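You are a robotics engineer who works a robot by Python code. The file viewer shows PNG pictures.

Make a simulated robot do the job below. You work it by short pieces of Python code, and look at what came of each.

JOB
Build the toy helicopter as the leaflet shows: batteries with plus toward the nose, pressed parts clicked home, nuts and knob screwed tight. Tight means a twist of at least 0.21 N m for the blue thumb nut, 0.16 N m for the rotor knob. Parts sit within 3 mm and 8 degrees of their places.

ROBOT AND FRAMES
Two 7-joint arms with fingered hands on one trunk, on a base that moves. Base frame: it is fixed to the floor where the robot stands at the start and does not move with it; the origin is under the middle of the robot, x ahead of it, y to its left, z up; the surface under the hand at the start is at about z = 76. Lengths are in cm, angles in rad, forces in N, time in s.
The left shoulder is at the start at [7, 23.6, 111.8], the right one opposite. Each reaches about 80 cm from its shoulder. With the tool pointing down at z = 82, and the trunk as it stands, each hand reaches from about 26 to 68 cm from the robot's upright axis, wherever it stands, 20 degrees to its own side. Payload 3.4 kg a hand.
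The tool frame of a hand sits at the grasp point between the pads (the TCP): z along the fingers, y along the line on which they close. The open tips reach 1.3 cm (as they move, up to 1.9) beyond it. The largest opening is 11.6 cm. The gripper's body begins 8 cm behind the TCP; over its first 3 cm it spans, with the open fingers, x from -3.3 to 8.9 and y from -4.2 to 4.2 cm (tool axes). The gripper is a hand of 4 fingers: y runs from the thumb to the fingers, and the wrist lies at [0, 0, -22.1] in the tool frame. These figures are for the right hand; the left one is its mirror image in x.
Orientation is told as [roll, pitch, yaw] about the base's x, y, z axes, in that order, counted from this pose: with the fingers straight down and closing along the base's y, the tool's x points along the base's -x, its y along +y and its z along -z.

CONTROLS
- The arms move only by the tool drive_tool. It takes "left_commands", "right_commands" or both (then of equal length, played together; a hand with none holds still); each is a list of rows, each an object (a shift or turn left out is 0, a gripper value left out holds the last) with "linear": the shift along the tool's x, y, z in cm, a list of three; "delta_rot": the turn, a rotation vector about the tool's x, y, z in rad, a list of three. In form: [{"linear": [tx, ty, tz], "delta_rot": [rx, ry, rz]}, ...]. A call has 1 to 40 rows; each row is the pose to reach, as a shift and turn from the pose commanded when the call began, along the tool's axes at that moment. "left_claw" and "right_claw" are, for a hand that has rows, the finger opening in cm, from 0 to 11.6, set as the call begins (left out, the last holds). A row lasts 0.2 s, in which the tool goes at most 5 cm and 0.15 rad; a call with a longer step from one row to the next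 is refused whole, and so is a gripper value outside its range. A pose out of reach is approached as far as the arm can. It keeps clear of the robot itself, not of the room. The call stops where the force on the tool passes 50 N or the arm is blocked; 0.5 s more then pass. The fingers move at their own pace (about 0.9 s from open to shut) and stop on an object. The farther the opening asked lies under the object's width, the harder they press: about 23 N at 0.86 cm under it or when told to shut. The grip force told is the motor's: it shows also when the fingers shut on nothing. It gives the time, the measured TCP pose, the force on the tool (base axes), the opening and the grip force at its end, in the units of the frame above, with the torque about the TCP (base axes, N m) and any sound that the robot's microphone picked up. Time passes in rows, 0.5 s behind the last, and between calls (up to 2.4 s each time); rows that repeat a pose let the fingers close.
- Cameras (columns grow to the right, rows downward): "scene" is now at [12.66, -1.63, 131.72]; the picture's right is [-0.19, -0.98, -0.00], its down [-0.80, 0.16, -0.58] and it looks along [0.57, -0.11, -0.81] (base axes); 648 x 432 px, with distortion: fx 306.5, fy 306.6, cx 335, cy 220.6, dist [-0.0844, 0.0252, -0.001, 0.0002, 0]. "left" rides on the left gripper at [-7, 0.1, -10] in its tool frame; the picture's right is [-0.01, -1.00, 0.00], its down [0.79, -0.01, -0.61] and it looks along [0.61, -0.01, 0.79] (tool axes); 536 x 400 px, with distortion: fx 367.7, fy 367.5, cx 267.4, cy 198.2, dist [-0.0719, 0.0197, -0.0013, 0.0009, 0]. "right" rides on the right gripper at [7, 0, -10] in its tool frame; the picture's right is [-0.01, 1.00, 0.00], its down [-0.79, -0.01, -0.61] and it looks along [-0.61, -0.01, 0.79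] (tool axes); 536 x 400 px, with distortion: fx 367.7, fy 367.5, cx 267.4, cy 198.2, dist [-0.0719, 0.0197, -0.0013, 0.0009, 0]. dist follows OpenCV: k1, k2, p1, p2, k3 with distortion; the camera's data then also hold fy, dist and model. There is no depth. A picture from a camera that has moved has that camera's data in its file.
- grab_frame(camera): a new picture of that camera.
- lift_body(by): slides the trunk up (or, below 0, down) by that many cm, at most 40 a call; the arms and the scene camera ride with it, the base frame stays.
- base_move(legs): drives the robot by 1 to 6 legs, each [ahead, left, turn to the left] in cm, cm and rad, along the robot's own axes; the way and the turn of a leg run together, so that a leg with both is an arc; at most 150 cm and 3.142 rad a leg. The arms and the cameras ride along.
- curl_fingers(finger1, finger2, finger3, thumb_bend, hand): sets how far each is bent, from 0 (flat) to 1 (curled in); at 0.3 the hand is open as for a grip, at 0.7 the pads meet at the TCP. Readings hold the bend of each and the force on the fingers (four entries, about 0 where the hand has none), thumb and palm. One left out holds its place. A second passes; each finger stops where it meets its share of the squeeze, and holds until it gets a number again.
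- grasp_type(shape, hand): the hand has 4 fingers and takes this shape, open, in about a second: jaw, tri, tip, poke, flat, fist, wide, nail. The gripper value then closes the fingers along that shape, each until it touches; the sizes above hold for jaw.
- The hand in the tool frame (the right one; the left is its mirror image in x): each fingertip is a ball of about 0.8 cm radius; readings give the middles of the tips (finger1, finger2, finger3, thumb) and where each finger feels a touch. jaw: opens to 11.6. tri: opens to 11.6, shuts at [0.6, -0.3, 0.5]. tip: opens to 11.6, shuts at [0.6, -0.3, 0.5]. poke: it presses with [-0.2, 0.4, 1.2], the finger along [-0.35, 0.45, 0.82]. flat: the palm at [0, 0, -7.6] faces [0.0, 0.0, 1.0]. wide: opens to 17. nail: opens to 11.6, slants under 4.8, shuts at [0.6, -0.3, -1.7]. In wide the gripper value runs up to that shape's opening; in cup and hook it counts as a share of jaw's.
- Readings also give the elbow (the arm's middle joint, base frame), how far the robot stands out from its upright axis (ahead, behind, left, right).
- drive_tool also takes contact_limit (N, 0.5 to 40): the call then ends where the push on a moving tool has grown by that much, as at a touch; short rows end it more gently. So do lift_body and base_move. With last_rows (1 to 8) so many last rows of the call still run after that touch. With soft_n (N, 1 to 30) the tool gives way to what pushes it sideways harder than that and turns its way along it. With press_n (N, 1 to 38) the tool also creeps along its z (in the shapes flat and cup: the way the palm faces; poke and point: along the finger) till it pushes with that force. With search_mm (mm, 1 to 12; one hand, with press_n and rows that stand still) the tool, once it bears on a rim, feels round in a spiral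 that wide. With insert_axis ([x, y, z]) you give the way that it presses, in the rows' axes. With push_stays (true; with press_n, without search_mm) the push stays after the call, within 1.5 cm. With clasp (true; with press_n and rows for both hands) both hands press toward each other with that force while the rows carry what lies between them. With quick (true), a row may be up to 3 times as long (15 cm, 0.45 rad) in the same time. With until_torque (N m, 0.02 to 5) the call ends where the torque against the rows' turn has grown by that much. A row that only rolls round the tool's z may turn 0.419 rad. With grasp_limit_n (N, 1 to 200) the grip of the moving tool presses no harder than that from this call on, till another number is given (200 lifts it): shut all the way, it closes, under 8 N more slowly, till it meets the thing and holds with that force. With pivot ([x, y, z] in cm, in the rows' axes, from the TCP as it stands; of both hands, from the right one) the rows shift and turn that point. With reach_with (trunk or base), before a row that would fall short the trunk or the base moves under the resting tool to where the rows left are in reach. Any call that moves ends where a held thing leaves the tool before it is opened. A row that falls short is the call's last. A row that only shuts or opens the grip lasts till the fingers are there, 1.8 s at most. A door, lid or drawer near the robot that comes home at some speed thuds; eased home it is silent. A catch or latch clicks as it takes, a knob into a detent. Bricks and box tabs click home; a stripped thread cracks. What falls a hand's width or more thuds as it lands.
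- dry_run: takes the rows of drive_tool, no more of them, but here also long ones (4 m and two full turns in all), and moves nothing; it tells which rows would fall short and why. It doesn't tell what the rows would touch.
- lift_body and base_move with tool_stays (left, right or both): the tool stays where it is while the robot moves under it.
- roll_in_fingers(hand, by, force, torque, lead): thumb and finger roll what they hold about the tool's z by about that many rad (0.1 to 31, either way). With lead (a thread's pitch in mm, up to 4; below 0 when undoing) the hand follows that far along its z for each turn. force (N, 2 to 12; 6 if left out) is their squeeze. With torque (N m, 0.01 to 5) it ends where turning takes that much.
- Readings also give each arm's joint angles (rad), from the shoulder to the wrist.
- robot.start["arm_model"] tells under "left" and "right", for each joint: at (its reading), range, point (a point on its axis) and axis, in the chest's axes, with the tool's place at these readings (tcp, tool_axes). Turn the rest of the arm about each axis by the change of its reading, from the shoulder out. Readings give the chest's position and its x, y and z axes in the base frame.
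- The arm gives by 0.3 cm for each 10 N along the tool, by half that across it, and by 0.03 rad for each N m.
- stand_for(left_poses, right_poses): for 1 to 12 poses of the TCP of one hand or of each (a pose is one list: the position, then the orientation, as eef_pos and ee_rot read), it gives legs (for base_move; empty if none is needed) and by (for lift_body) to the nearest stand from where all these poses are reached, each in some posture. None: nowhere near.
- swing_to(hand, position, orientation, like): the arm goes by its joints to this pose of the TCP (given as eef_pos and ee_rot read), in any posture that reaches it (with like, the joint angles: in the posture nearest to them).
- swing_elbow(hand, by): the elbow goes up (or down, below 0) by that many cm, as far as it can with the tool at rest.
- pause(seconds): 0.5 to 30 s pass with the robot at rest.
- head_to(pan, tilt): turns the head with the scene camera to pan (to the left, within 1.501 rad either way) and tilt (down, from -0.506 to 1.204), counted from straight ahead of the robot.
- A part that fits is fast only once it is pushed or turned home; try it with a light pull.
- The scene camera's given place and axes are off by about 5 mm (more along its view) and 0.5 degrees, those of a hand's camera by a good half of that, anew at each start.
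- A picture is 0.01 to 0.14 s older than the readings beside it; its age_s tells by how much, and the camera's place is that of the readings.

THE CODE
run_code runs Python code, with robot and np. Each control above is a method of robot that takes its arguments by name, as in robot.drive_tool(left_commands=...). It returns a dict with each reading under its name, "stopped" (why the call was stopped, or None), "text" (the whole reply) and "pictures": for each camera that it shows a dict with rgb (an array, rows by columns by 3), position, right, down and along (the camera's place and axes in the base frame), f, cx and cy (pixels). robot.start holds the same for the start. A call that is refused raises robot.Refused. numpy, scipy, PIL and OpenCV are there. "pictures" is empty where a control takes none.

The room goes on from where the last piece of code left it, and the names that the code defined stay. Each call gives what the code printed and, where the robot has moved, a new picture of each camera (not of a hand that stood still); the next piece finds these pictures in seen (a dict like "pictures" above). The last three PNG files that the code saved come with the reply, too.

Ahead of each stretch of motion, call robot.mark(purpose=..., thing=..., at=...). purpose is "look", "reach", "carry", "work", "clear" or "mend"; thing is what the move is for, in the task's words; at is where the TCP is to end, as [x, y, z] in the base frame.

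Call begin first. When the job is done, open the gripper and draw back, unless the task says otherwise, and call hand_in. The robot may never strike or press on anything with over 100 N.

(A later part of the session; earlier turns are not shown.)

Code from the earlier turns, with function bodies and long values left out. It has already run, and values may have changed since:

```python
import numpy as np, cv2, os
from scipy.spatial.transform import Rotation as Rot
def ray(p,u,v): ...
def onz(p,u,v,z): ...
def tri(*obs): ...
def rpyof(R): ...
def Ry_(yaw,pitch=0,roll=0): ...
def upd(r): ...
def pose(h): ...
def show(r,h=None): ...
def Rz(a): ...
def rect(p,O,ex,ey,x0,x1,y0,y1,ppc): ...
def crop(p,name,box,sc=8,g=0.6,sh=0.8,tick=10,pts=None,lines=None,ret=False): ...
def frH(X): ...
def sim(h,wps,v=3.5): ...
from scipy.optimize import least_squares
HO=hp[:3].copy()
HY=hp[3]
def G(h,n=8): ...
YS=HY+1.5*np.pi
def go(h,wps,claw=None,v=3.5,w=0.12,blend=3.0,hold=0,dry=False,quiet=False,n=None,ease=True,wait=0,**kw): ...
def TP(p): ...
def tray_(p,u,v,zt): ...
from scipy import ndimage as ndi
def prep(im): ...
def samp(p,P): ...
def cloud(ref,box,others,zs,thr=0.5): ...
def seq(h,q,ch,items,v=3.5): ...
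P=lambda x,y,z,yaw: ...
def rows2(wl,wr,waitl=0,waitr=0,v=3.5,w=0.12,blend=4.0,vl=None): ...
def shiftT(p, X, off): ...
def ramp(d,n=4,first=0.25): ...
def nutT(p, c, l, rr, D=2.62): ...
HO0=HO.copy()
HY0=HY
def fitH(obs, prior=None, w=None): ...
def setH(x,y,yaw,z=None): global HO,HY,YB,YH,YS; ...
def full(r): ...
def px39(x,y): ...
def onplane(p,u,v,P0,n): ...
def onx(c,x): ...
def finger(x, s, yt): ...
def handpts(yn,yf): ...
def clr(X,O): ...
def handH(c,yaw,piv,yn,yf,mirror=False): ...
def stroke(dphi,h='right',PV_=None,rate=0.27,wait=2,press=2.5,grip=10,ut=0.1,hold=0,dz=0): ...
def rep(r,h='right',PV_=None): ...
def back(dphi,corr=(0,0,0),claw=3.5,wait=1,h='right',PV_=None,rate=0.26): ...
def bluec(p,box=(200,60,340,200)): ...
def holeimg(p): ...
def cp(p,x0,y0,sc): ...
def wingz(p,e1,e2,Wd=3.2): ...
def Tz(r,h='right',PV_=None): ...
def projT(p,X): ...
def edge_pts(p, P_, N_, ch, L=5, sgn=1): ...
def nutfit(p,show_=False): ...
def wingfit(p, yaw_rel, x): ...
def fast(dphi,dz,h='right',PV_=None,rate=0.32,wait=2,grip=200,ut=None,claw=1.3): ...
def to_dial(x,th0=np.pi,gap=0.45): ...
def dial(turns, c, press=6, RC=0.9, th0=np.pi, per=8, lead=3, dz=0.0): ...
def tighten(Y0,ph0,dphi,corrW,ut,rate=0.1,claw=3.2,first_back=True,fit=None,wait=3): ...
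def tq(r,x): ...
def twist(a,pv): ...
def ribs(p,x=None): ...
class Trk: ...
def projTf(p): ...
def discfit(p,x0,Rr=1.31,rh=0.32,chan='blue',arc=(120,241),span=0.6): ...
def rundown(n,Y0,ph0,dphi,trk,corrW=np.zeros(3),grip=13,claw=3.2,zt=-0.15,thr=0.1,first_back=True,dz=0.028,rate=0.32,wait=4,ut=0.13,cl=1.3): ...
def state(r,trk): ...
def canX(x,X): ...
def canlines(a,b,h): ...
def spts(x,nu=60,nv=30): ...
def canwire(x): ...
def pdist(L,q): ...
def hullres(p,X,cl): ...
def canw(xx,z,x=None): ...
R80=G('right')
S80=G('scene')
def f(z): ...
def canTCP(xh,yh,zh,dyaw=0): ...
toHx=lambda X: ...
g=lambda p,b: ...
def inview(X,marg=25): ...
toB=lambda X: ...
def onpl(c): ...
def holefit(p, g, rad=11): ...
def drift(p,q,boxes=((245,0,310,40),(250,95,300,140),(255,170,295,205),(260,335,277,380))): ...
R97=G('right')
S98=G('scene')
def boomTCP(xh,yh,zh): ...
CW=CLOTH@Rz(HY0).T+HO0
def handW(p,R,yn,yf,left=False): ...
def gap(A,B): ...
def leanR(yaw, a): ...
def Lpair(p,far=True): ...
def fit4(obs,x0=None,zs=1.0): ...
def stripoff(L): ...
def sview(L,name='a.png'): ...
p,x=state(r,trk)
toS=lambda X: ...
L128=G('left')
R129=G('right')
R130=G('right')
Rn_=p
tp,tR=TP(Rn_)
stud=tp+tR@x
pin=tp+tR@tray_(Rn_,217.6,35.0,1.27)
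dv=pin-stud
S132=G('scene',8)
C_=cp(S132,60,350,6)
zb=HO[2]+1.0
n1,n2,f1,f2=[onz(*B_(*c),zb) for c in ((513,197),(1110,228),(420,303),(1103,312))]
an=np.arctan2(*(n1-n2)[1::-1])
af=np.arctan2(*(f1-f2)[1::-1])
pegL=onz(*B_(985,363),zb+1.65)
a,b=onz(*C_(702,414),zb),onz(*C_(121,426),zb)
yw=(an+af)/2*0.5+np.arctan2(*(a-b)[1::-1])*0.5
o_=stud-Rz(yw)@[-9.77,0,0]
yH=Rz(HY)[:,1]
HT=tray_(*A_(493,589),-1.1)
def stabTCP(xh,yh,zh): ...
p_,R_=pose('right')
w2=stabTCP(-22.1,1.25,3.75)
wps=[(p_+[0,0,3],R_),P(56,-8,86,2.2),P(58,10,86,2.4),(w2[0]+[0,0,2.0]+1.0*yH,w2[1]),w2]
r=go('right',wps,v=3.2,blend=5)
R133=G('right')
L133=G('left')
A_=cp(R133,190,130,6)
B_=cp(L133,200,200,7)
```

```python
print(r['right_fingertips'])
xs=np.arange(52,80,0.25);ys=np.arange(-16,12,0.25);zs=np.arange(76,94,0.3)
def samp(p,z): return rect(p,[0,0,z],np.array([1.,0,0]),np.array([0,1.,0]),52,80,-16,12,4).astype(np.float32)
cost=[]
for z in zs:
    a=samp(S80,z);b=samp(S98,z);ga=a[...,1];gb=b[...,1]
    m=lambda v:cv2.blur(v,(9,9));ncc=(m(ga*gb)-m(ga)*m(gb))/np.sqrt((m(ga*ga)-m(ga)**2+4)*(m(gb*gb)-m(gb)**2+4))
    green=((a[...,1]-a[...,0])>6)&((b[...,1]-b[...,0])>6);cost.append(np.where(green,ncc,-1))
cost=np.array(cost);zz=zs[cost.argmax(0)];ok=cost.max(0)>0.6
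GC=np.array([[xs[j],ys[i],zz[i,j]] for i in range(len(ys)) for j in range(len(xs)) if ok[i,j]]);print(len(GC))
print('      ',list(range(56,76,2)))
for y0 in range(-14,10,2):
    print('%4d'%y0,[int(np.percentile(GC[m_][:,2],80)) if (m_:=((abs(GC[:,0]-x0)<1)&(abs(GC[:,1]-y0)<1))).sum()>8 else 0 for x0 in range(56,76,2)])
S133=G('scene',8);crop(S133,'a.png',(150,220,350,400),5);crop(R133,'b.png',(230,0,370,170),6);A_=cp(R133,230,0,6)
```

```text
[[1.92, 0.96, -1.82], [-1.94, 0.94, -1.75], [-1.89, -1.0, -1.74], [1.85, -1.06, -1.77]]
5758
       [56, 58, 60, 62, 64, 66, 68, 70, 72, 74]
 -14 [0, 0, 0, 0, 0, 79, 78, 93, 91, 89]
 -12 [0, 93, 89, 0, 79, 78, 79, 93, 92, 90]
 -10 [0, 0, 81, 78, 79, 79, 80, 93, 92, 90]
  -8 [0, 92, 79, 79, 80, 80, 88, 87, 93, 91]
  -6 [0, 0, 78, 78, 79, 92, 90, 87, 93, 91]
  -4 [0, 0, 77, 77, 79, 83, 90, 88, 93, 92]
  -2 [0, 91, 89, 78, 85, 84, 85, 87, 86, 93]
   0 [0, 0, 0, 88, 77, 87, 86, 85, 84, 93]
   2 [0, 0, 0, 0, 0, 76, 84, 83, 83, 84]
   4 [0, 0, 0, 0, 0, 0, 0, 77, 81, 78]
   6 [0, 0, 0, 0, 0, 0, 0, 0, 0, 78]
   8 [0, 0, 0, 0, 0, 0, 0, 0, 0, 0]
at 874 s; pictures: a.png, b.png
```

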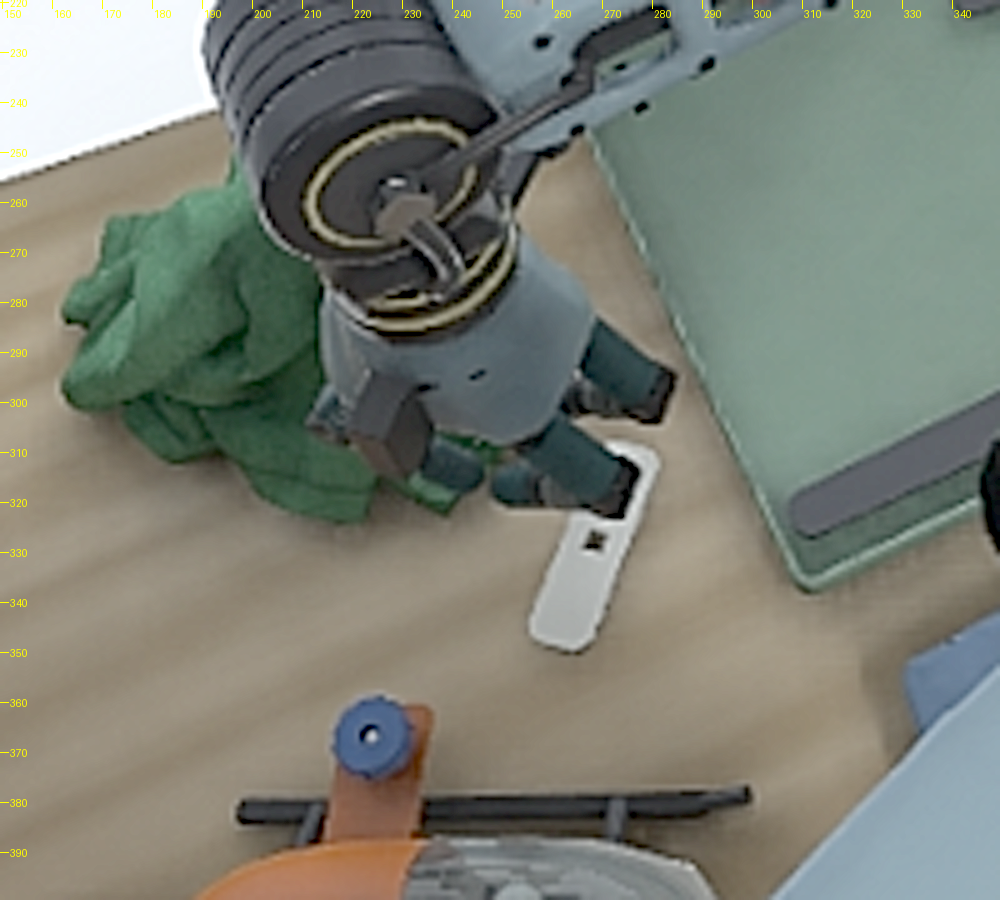

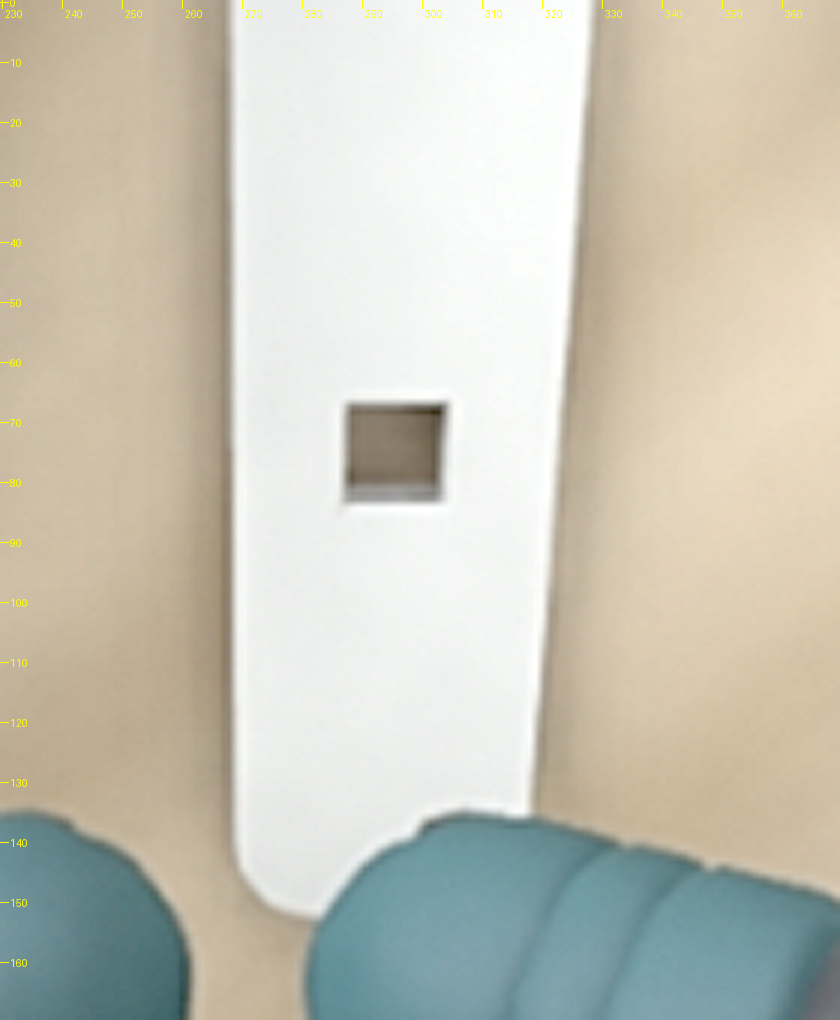

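```python
c129=cp(R129,0,0,2.2)
rim=np.array([onz(*c129(*c),77.68) for c in ((20,180),(100,222),(270,308),(440,398),(600,486))]);print(rim.round(2))
crop(R133,'a.png',(400,0,536,100),8);B_=cp(R133,400,0,8)
crop(R97,'b.png',(0,0,120,200),5)
tp,tR=TP(R133)
for z in (76.3,76.45,76.6):print(z,np.linalg.norm(onz(*A_(232,450),z)-onz(*A_(563,450),z)))
SC=onz(*A_(395,452),76.45);e=onz(*A_(234,820),76.45)+onz(*A_(532,800),76.45)-onz(*A_(229,2),76.45)-onz(*A_(594,2),76.45);SA=np.arctan2(e[1],e[0]);print(SC,SA,tR.T@(SC-tp))
crop(S133,'c.png',(255,240,320,345),9);C_=cp(S133,255,240,9)
```

```text
[[ 64.98 -18.83  77.68]
 [ 63.62 -18.57  77.68]
 [ 60.51 -18.02  77.68]
 [ 57.   -17.31  77.68]
 [ 53.17 -16.44  77.68]]
76.3 2.907984931196232
76.45 2.885346531606572
76.6 2.8627081320169188
[55.237 -9.664 76.45 ] 2.194453732956036 [0.679 1.334 9.038]
at 874 s; pictures: a.png, b.png, c.png
```

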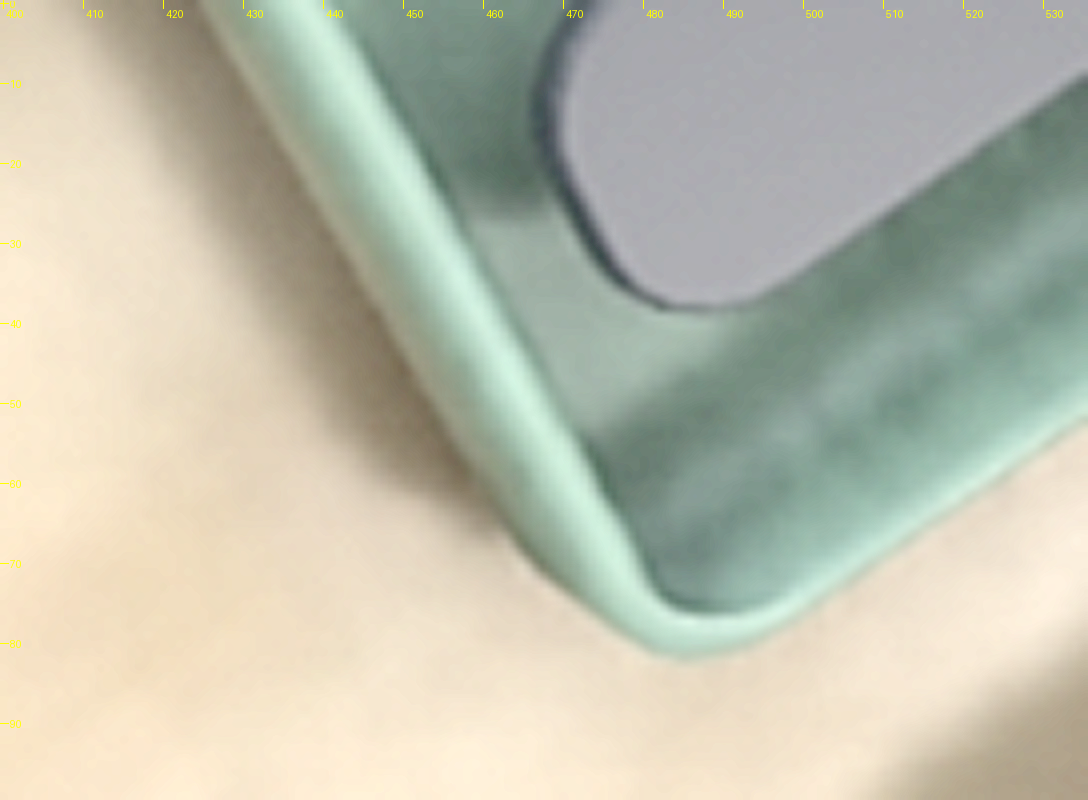

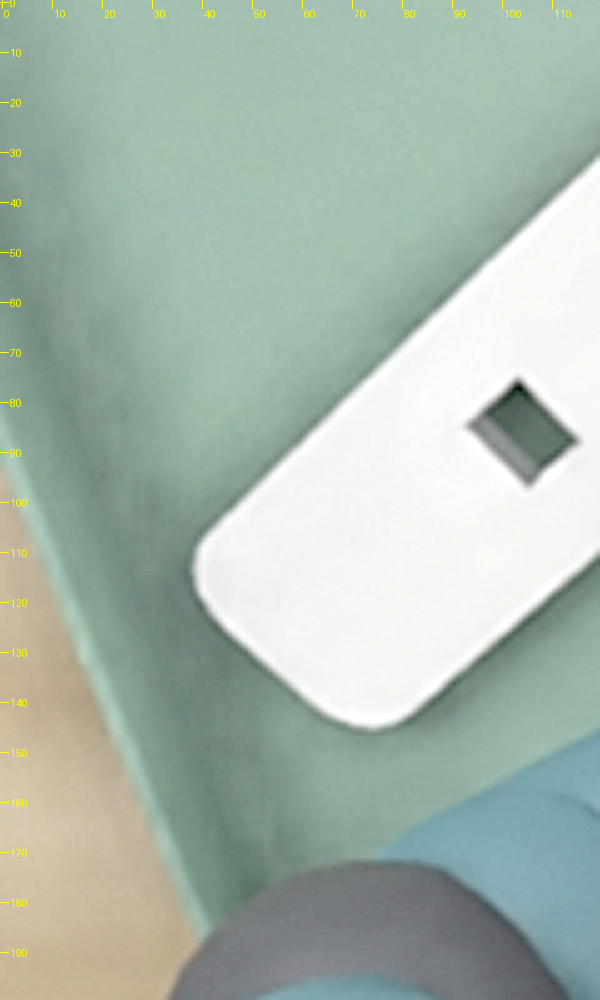

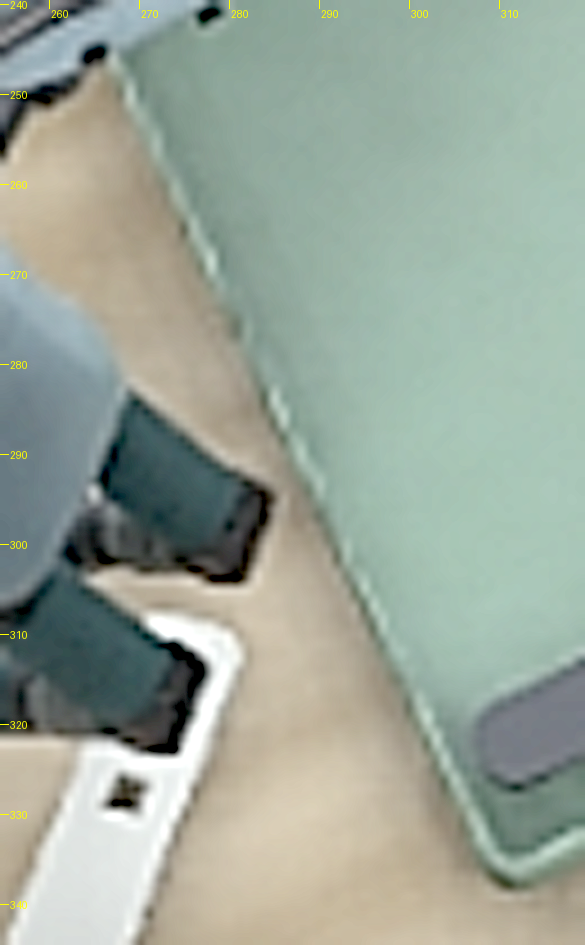

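```python
crop(R130,'a.png',(330,350,410,395),10);C_=cp(R130,330,350,10)
print(tri(B_(690,640),(R80,231.3,322.3)))
for z in (77.4,77.7,78.0):
    a=onz(*B_(300,20),z);b=onz(*B_(560,440),z);r1=[onz(*c129(*c),z) for c in ((100,218),(600,482))]
    u=(r1[0]-r1[1])/np.linalg.norm(r1[0]-r1[1]);n_=np.array([-u[1],u[0],0]);print(z,np.arctan2(u[1],u[0]),(a-r1[1])@n_,(b-r1[1])@n_,a.round(2),r1[1].round(2))
```

```text
(array([ 47.698, -15.375,  77.765]), [0.01, 0.01])
77.4 -0.19874947304916638 -0.09909040592550855 -0.14542241316709428 [ 52.33 -16.27  77.4 ] [ 53.11 -16.33  77.4 ]
77.7 -0.19874947304916638 0.17289502645951288 0.1273280768176755 [ 52.46 -16.23  77.7 ] [ 53.22 -16.56  77.7 ]
78.0 -0.19874947304916638 0.44488045884453437 0.40007856680244697 [ 52.59 -16.19  78.  ] [ 53.32 -16.8   78.  ]
at 874 s; pictures: a.png
```

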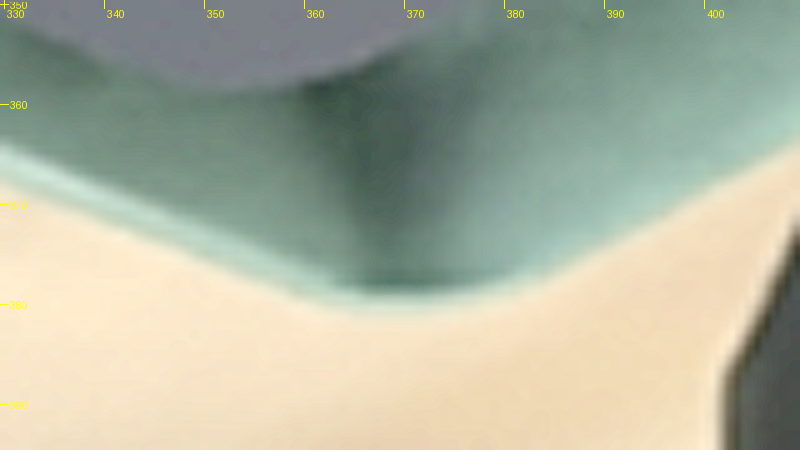

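```python
p_,R_=pose('right');off=tp-p_;Rg=Ry_(SA)
t=SC-Rg@[0,-0.055,0]-off;t[2]=75.55
robot.mark(purpose='mend',thing='white stabiliser',at=[float(t[0]),float(t[1]),75.2])
r=go('right',[(t+[0,0,3.5],Rg),(t,Rg)],claw=3.5,v=2.2)
r=upd(robot.drive_tool(right_commands=[dict(linear=[0,0,0.15])]*5,press_n=3));show(r,'right');print(r['right_fingertips'],r.get('right_touch'),r['right_finger forces'])
R134=G('right');crop(R134,'a.png',(130,40,410,320),3.5)
```

```text
right pos [55.17, -9.64, 75.46] rot [0.005, 0.003, 2.196] F [0.0, 0.6, 0.1] T [-0.01, -0.03, -0.03] w 3.53 gf 0.1
  t 876.2 stopped: None ["right joints allow a turn about the tool's z of: [2.967, -3.84]"]
right pos [55.26, -9.74, 75.25] rot [0.004, 0.005, 2.186] F [-0.1, -0.2, 4.2] T [-0.01, -0.04, 0.01] w 3.43 gf 0.1
  t 877.5 stopped: None ["right joints allow a turn about the tool's z of: [2.967, -3.84]"]
[[1.9, 2.53, -1.71], [-1.87, 2.45, -1.69], [-1.92, -2.48, -1.67], [1.88, -2.54, -1.67]] [[1.68, 2.42, -0.76], [-2.03, 2.31, -0.8], [-2.0, -2.37, -0.8], [2.12, -2.39, -0.81]] [0.8, 0.5, 0.4, 0.1, 1.8, 0.0]
at 878 s; pictures: scene, right, a.png
```

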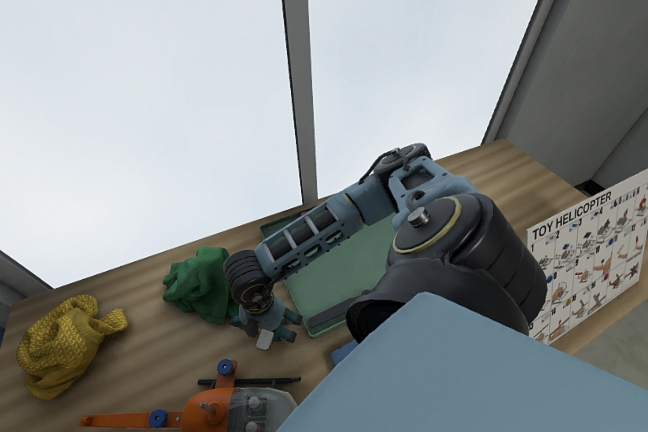

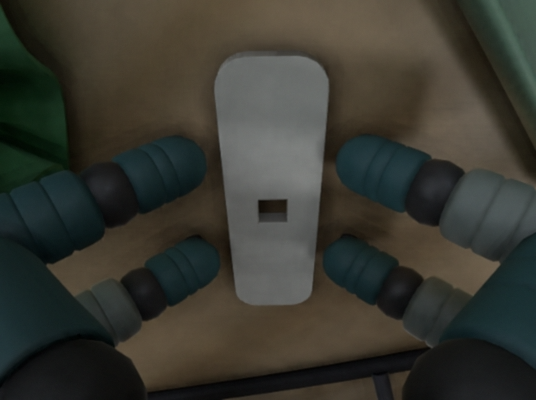

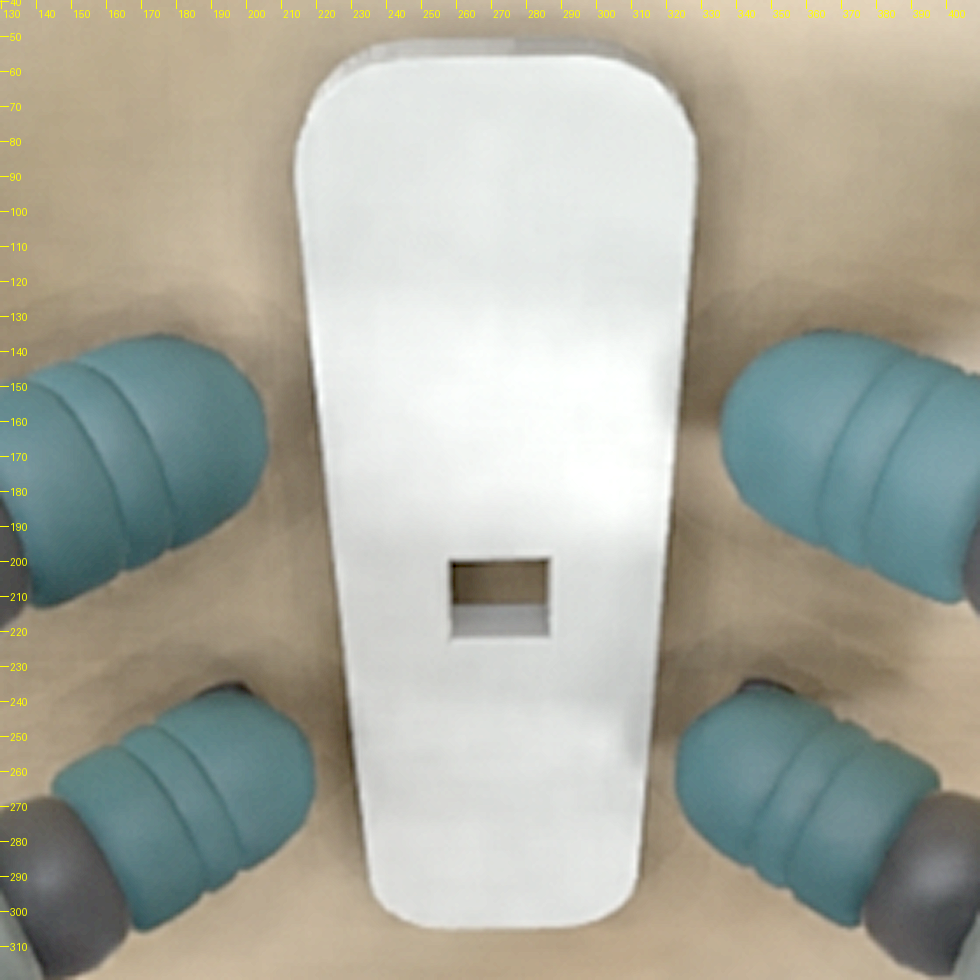

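```python
r=upd(robot.drive_tool(right_commands=[dict(linear=[0,0,0])]*5,right_claw=0,grasp_limit_n=5,press_n=3));show(r,'right');print(r['right_fingertips'],r.get('right_touch'),r['right_finger forces'])
R135=G('right',4)
nR=np.array([0.218,0.976,0]);tl_=0.285;Rp=np.array([55.3,-16.92,77.65]);uu=-nR*np.cos(tl_)+np.array([0,0,np.sin(tl_)])
Yr=np.arctan2(nR[1],nR[0]);ax=np.cross(-nR,[0,0,1.])
def Rtilt(yaw,t):
    R=Ry_(yaw);return Rot.from_rotvec(t*np.cross(R[:,0],[0,0,1.])).as_matrix()@R
Rr_=Rtilt(Yr,tl_);print(Rr_[:,0],uu)
PB=np.array([0,-0.05,-0.67])
tf=Rp+0.12*nR-1.25*uu-Rr_@PB
p_,R_=pose('right')
wps=[(p_+[0,0,0.8],R_),(p_+[0.2,-1.2,1.9],Rtilt(1.85,0.2)),(tf+[0,0,0.55]+0.8*nR,Rr_),(tf+[0,0,0.15],Rr_)];sim('right',wps)
r=go('right',wps,v=0.9,w=0.07,blend=1.0);print(r.get('right_touch'),r['right_finger forces'])
R136=G('right');crop(R136,'a.png',(130,20,410,320),3.3)
```

```text
right pos [55.17, -9.65, 75.37] rot [0.004, 0.004, 2.186] F [0.3, -1.1, 3.6] T [0.04, 0.0, -0.04] w 2.0 gf 4.9
  t 878.9 stopped: None ["right joints allow a turn about the tool's z of: [2.967, -3.84]"]
[[1.95, 1.64, -1.9], [-1.95, 1.77, -1.94], [-1.96, -1.63, -1.94], [1.93, -1.55, -1.87]] [[2.11, 1.44, -1.14], [-1.59, 1.41, -1.03], [-2.09, -1.39, -1.11], [1.55, -1.38, -1.11]] [3.3, 3.8, 3.9, 0.0, 3.6, 0.0]
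[-0.209 -0.937  0.281] [-0.209 -0.937  0.281]
  maxerr 0.0 minmargin 0.4 leaf 21.1 min elbow z 107.0 end [ 0.646  1.042 -1.255  1.995 -2.198  1.59   1.538] [ 47.342 -37.068 107.618]
right pos [55.64, -15.55, 76.82] rot [0.004, 0.287, 1.358] F [1.7, 3.1, 5.2] T [-0.09, 0.03, 0.0] w 1.91 gf 5.3
  t 882.7 stopped: None ["right joints allow a turn about the tool's z of: [1.92, -4.712]"]
[[1.99, 1.41, -1.0], [-1.81, 1.41, -0.94], [-1.82, -1.4, -0.98], [1.93, -1.36, -1.0]] [4.8, 3.1, 2.5, 0.0, 5.6, 0.0]
at 883 s; pictures: scene, right, a.png
```

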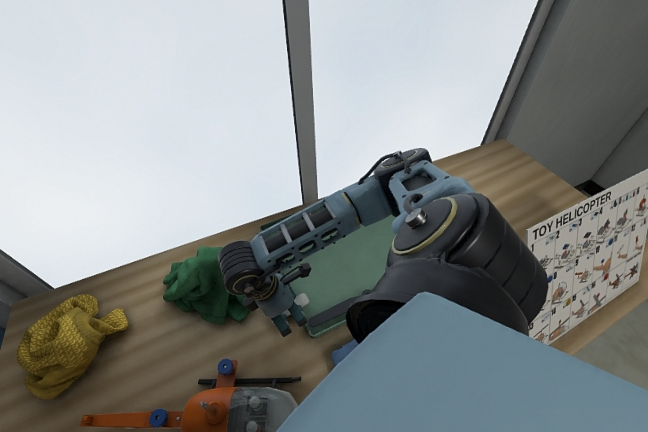

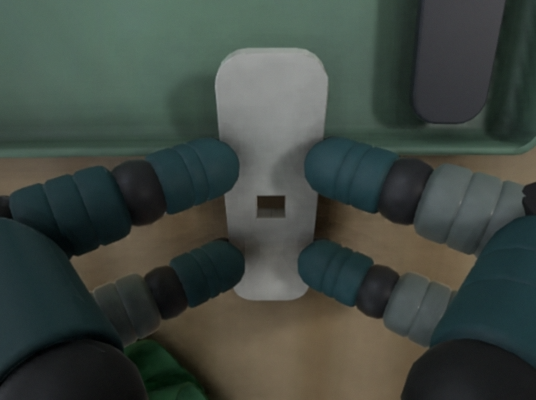

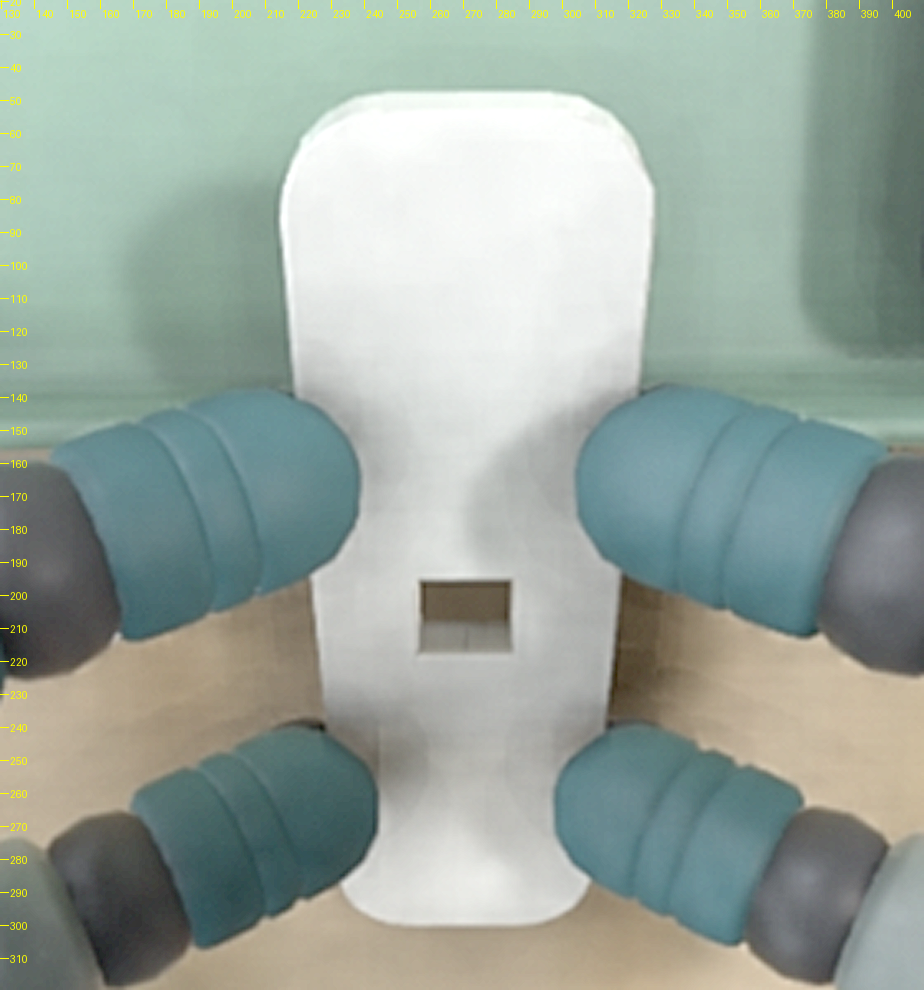

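```python
p_,R_=pose('right')
r=upd(robot.drive_tool(right_commands=[dict(linear=[0,0,-0.1])]*2+[dict(linear=[0.35,0,-0.1]),dict(linear=[0.65,0,-0.1])],right_claw=3.7));show(r,'right');print(r['right_fingertips'],r.get('right_touch'))
R137=G('right');crop(R137,'a.png',(130,40,410,340),3.3);A_=cp(R137,130,40,3.3)
```

```text
right pos [55.27, -16.48, 76.79] rot [0.003, 0.286, 1.359] F [0.0, -0.4, 0.5] T [-0.03, -0.02, -0.01] w 3.63 gf 0.1
  t 885.7 stopped: None ["right joints allow a turn about the tool's z of: [1.571, -4.538]"]
[[1.85, 2.55, -1.65], [-1.9, 2.55, -1.77], [-1.92, -2.42, -1.78], [1.94, -2.63, -1.54]] None
at 886 s; pictures: scene, right, a.png
```

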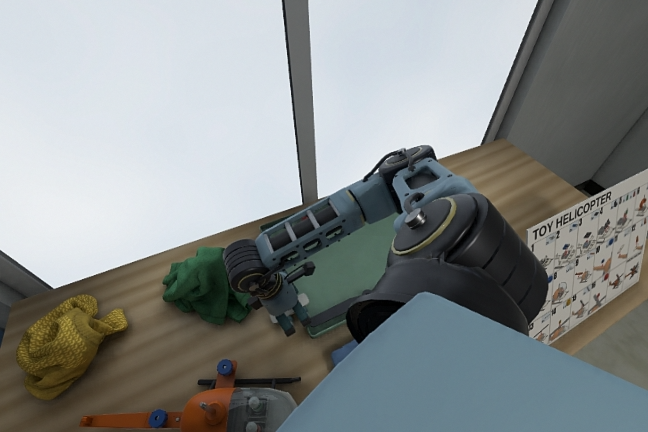

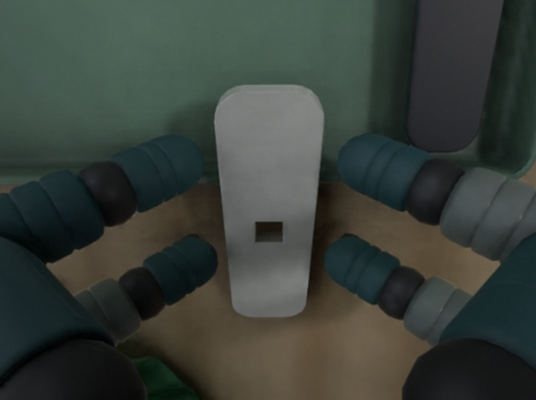

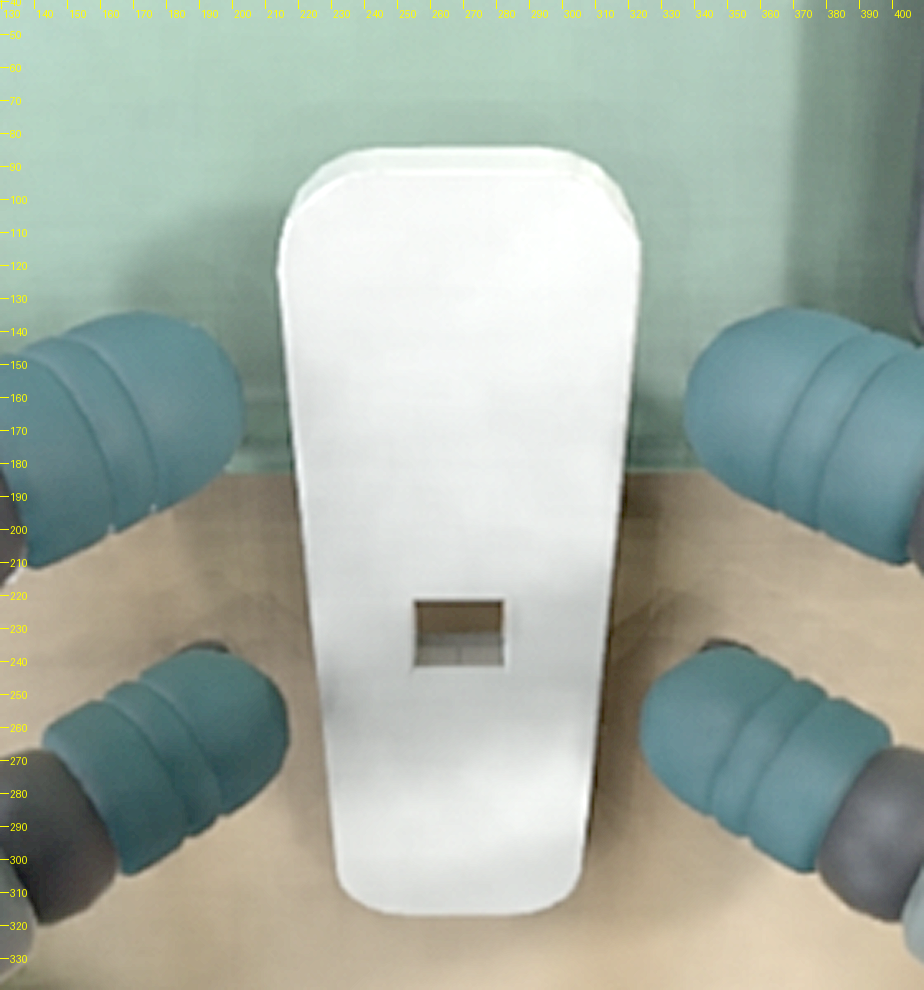

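```python
def edge1(prof,lo,hi,sign):
    g=np.gradient(ndi.gaussian_filter1d(prof,0.7))*sign;k=lo+int(np.argmax(g[lo:hi]));a,b,c=g[k-1:k+2];return k+0.5*(a-c)/(a-2*b+c)
def plateedges(p,rows):
    f=p['rgb'].astype(np.float32)[...,2];return [(edge1(f[v-1:v+2].mean(0),205,245,1),edge1(f[v-1:v+2].mean(0),298,335,-1),v) for v in rows],f
def platefit(p,rows,vend,vfront,vh,W=None,Lh=None,z=None,x0=None):
    E,f=plateedges(p,rows);col=f[:,262:278].mean(1);ve=edge1(col,vend-5,vend+5,-1);vb=edge1(col,vfront-4,vfront+4,1);vhh=edge1(col,vh-4,vh+4,-1)
    def g(q):
        R=Rot.from_euler('yz',[q[4],q[3]]).as_matrix();c=q[:3].copy();res=[]
        if z is not None:c[2]=z;R=Rz(q[3])
        w=q[5] if W is None else W;l=q[6] if Lh is None else Lh;hh=q[7] if W is None else HH
        def loc(u,v,dz=0):
            tp,tR=TP(p);o,d=ray(p,u,v);o=R.T@(tR.T@(o-tp)-c);d=R.T@tR.T@d;return o+d*(dz-o[2])/d[2]
        for a,b,v in E: res+=[loc(a,v)[1]+w/2,loc(b,v)[1]-w/2]
        res+=[loc(270,ve)[0]+l,loc(270,vb,0.45)[0]-l,loc(270,vhh)[0]-hh]
        return np.r_[res,(q-q0)*1e-4]
    q0=np.array([0,0,-1.2,0,0,2.83,4.63,0.45]) if x0 is None else x0;s_=least_squares(g,q0);print(s_.x.round(3),'rms',s_.fun.std().round(3));return s_.x
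q=platefit(R134,range(90,285,15),304,51,199,z=-1.25);SW,SL,HH=q[5:8]
q=platefit(R137,range(125,298,14),316,84,221,W=SW,Lh=SL)
print('tips',tray_(R137,203.5,164,-1.67),tray_(R137,337.5,162,-1.67),tray_(R137,217.3,260,-1.67),tray_(R137,323.7,259,-1.67),'rim',tray_(R137,210,182.5,-0.5))
```

```text
[-0.105  0.003 -1.2   -0.007  0.     2.848  4.692  0.468] rms 0.003
[-0.917 -0.119 -1.3    0.007  0.012  2.83   4.63   0.45 ] rms 0.005
tips [ 1.894 -1.847 -1.67 ] [ 1.918  1.74  -1.67 ] [-1.817 -1.821 -1.67 ] [-1.808  1.683 -1.67 ] rim [ 0.481 -1.963 -0.5  ]
at 886 s; pictures: none, as the robot has not moved
```

```python
r=upd(robot.drive_tool(right_commands=[dict(linear=[0.05,-0.05,0.3]),dict(linear=[0.08,-0.06,0.62])],contact_limit=4));show(r,'right');print(r['right_fingertips'],r.get('right_touch'))
R138=G('right');q=platefit(R138,range(210,236,5),327,96,235,W=SW,Lh=SL) if False else None
crop(R138,'a.png',(130,40,410,360),3.2)
```

```text
right pos [55.44, -16.64, 76.22] rot [0.005, 0.286, 1.359] F [0.4, -0.2, 0.6] T [-0.03, -0.03, 0.02] w 3.59 gf 0.1
  t 886.5 stopped: None ["right joints allow a turn about the tool's z of: [1.571, -4.538]"]
[[1.85, 2.55, -1.65], [-1.9, 2.55, -1.77], [-1.92, -2.42, -1.78], [1.93, -2.5, -1.73]] None
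at 886 s; pictures: scene, right, a.png
```

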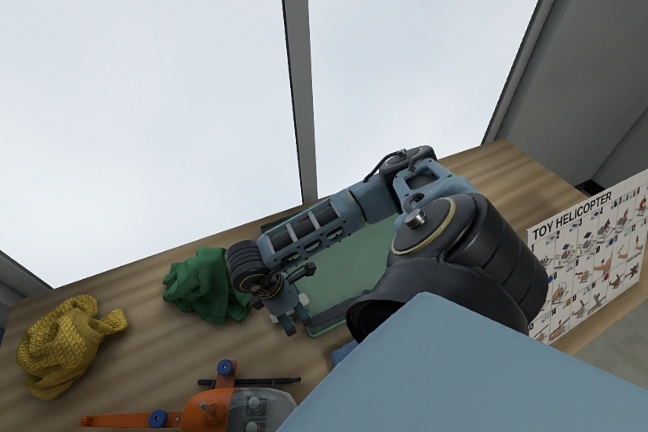

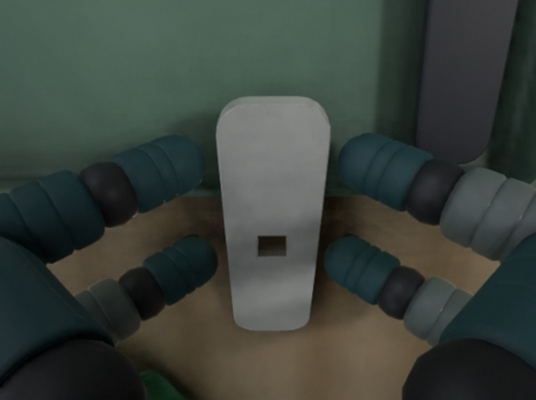

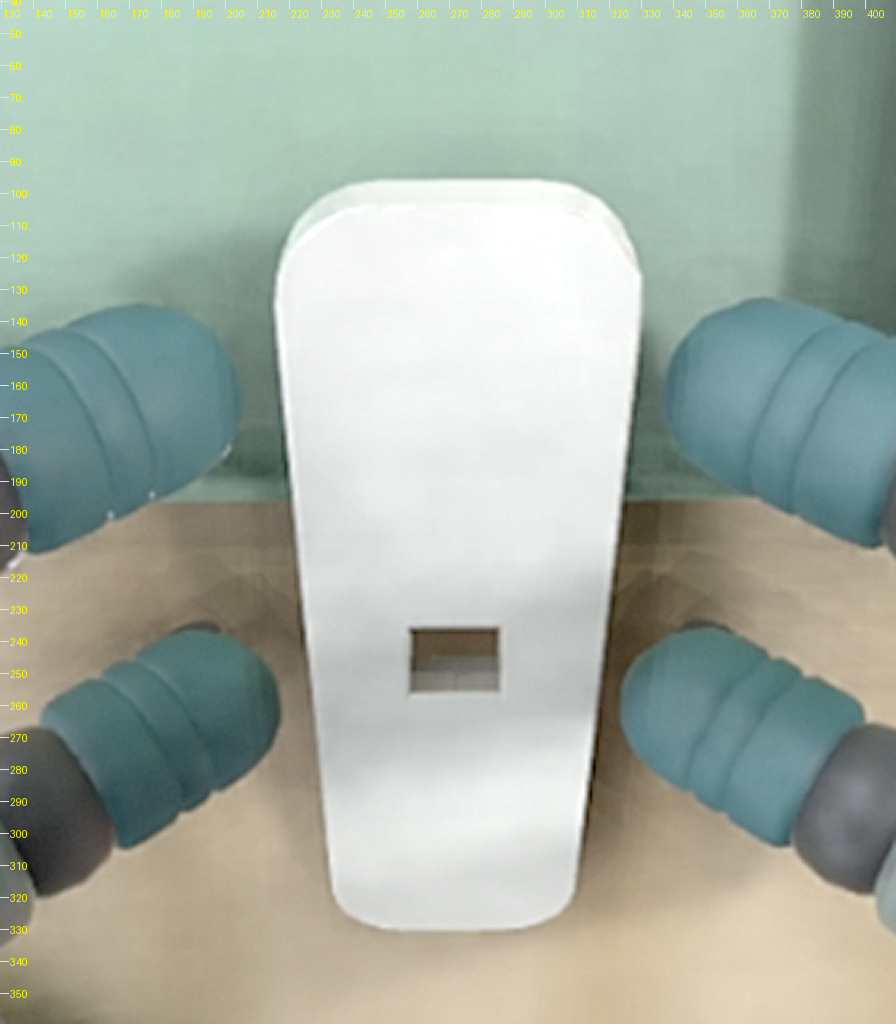

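```python
def plateedges(p,rows):
    f=p['rgb'].astype(np.float32)[...,2];return [(edge1(f[v-1:v+2].mean(0),209,245,1),edge1(f[v-1:v+2].mean(0),298,334,-1),v) for v in rows],f
q=platefit(R138,[135,142,150,195,205,215,225,235,290,300,310],330,96,235,W=SW,Lh=SL)
dz=float(np.clip(q[2]+0.225+1.70,-0.2,0.2));print(dz)
r=upd(robot.drive_tool(right_commands=[dict(linear=[0,float(q[1]+0.05),dz])]*6,right_claw=0,grasp_limit_n=10));show(r,'right');print(r['right_fingertips'],r.get('right_touch'),r['right_finger forces'])
R139=G('right');crop(R139,'a.png',(130,40,410,360),3.2)
```

```text
[-1.01  -0.024 -1.856  0.008  0.012  2.83   4.63   0.45 ] rms 0.005
0.06909008357359037
right pos [55.48, -16.72, 76.24] rot [0.003, 0.286, 1.359] F [0.3, -0.4, 0.6] T [0.01, -0.01, 0.02] w 2.41 gf 10.0
  t 888.5 stopped: None ["right joints allow a turn about the tool's z of: [1.571, -4.538]"]
[[1.89, 1.96, -1.74], [-1.95, 1.87, -1.83], [-1.94, -1.97, -1.78], [1.9, -1.9, -1.76]] [[1.89, 1.5, -1.81], [-1.82, 1.36, -1.77], [-1.92, -1.41, -1.76], [1.95, -1.34, -1.83]] [8.0, 8.3, 8.2, 0.0, 8.3, 0.1]
at 888 s; pictures: scene, right, a.png
```

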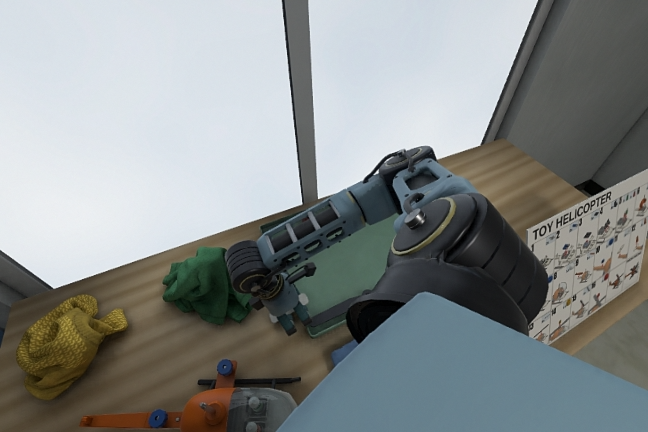

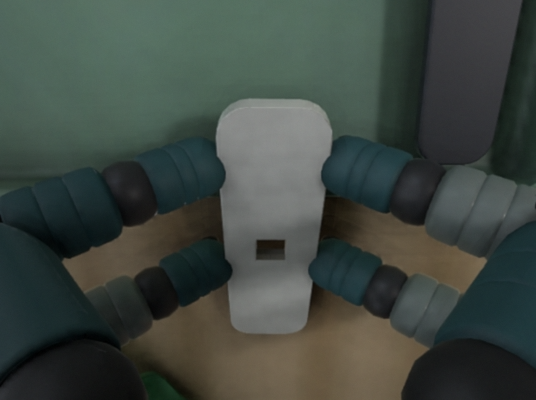

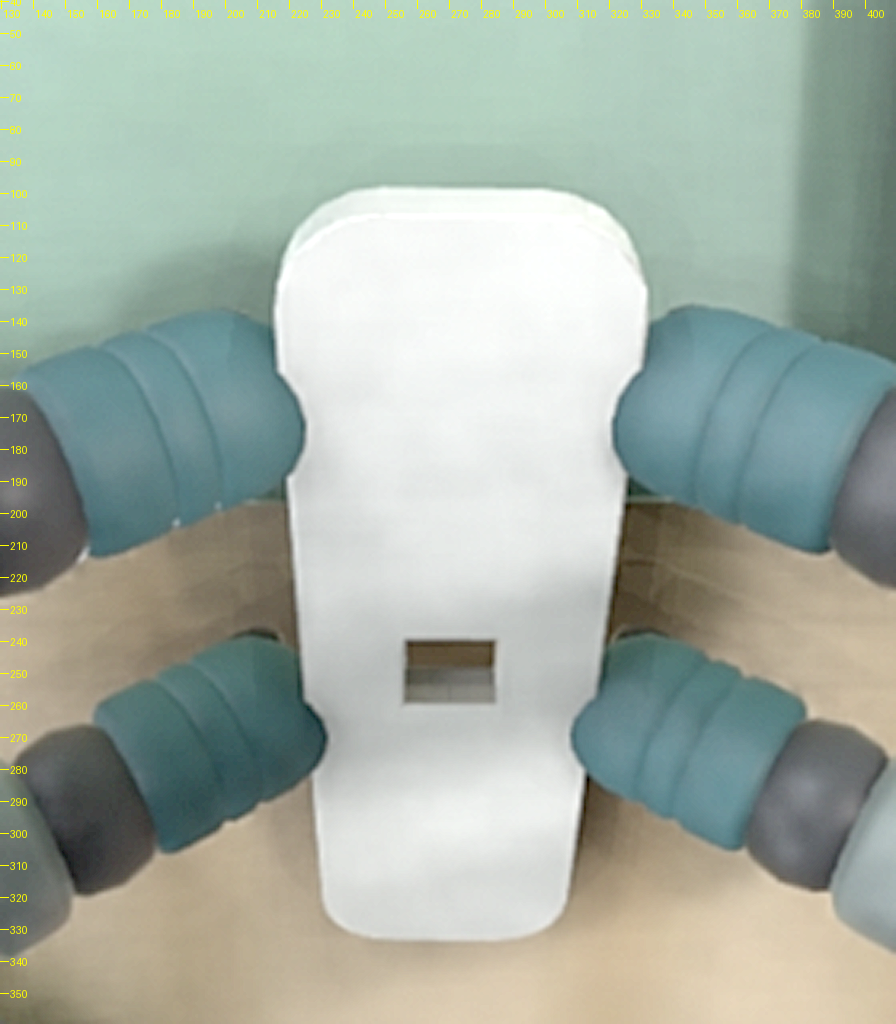

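```python
RW=[132,137,196,205,215,225,235,245,295,303,311]
q1=platefit(R139,RW,333,98,239,W=SW,Lh=SL)
p_,R_=pose('right');robot.mark(purpose='carry',thing='white stabiliser',at=[float(v) for v in frH([-22.1,1,0.3])])
r=go('right',[(p_+[0,0,1.2],R_),P(55.5,-13,80,1.7)],v=1.3,w=0.085,blend=1.5);print(r.get('right_touch'),r['right_finger forces'])
R140=G('right');q2=platefit(R140,RW,333,98,239,W=SW,Lh=SL)
```

```text
[-1.017 -0.068 -2.007  0.024  0.015  2.83   4.63   0.45 ] rms 0.01
right pos [55.39, -13.06, 79.91] rot [0.0, -0.002, 1.695] F [0.5, -0.6, -0.3] T [-0.01, -0.01, 0.0] w 2.41 gf 9.7
  t 891.2 stopped: None ["right joints allow a turn about the tool's z of: [2.443, -4.189]"]
[[1.92, 1.58, -1.83], [-1.83, 1.4, -1.84], [-1.89, -1.4, -1.77], [1.9, -1.33, -1.83]] [7.9, 8.2, 8.1, 0.1, 8.2, 0.0]
[-0.964 -0.095 -2.062  0.02   0.02   2.83   4.63   0.45 ] rms 0.073
at 891 s; pictures: scene, right
```

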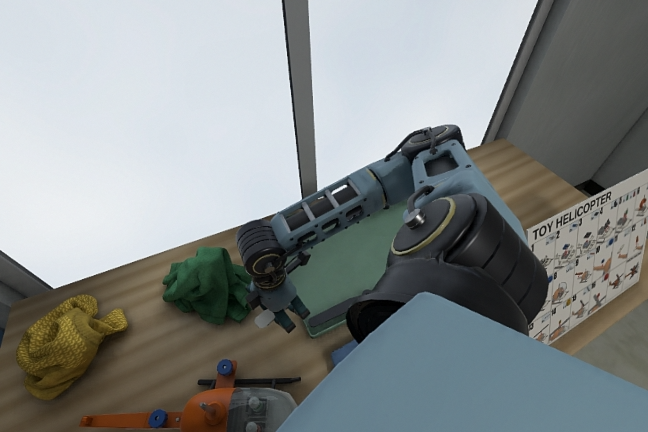

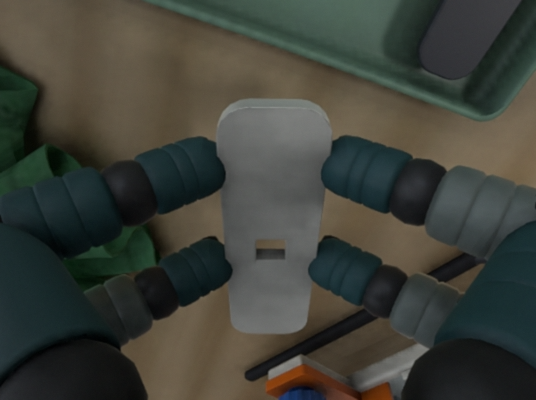

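```python
HT=np.array([-1.02,-0.07,-1.55]);Rpl=Rot.from_euler('yz',[0.015,0.024]).as_matrix()
def stabTCP(xh,yh,zh):
    R=Ry_(YS)@Rpl.T;return (frH([xh,yh,zh])-R@HT,R)
w2=stabTCP(-22.1,1.15,3.7);print(w2[0],rpyof(w2[1]))
wps=[P(56.5,-3,83.8,2.05),P(60,11,84,2.35),(w2[0]+[0,0,1.6]+1.2*yH,w2[1]),w2];sim('right',wps)
r=go('right',wps,v=2.4,w=0.1,blend=5);print(r.get('right_touch'))
R141=G('right');L141=G('left')
crop(R141,'a.png',(190,170,350,350),6);A_=cp(R141,190,170,6);crop(L141,'b.png',(200,200,340,330),7);B_=cp(L141,200,200,7)
```

```text
[60.32  22.594 81.568] [-0.    -0.015  2.516]
  maxerr 0.0 minmargin 0.29 leaf 20.0 min elbow z 105.9 end [ 1.088 -0.109 -1.327  0.88  -2.109  1.472  0.362] [ 50.441  -6.03  108.025]
right pos [60.22, 22.76, 81.64] rot [-0.005, -0.015, 2.519] F [-0.6, 0.6, -0.3] T [-0.01, 0.02, 0.03] w 2.4 gf 9.9
  t 895.5 stopped: None ["right joints allow a turn about the tool's z of: [2.793, -3.316]"]
[[1.93, 1.49, -1.79], [-1.76, 1.4, -1.78], [-1.88, -1.49, -1.82], [1.86, -1.35, -1.78]]
at 895 s; pictures: scene, right, a.png, b.png
```

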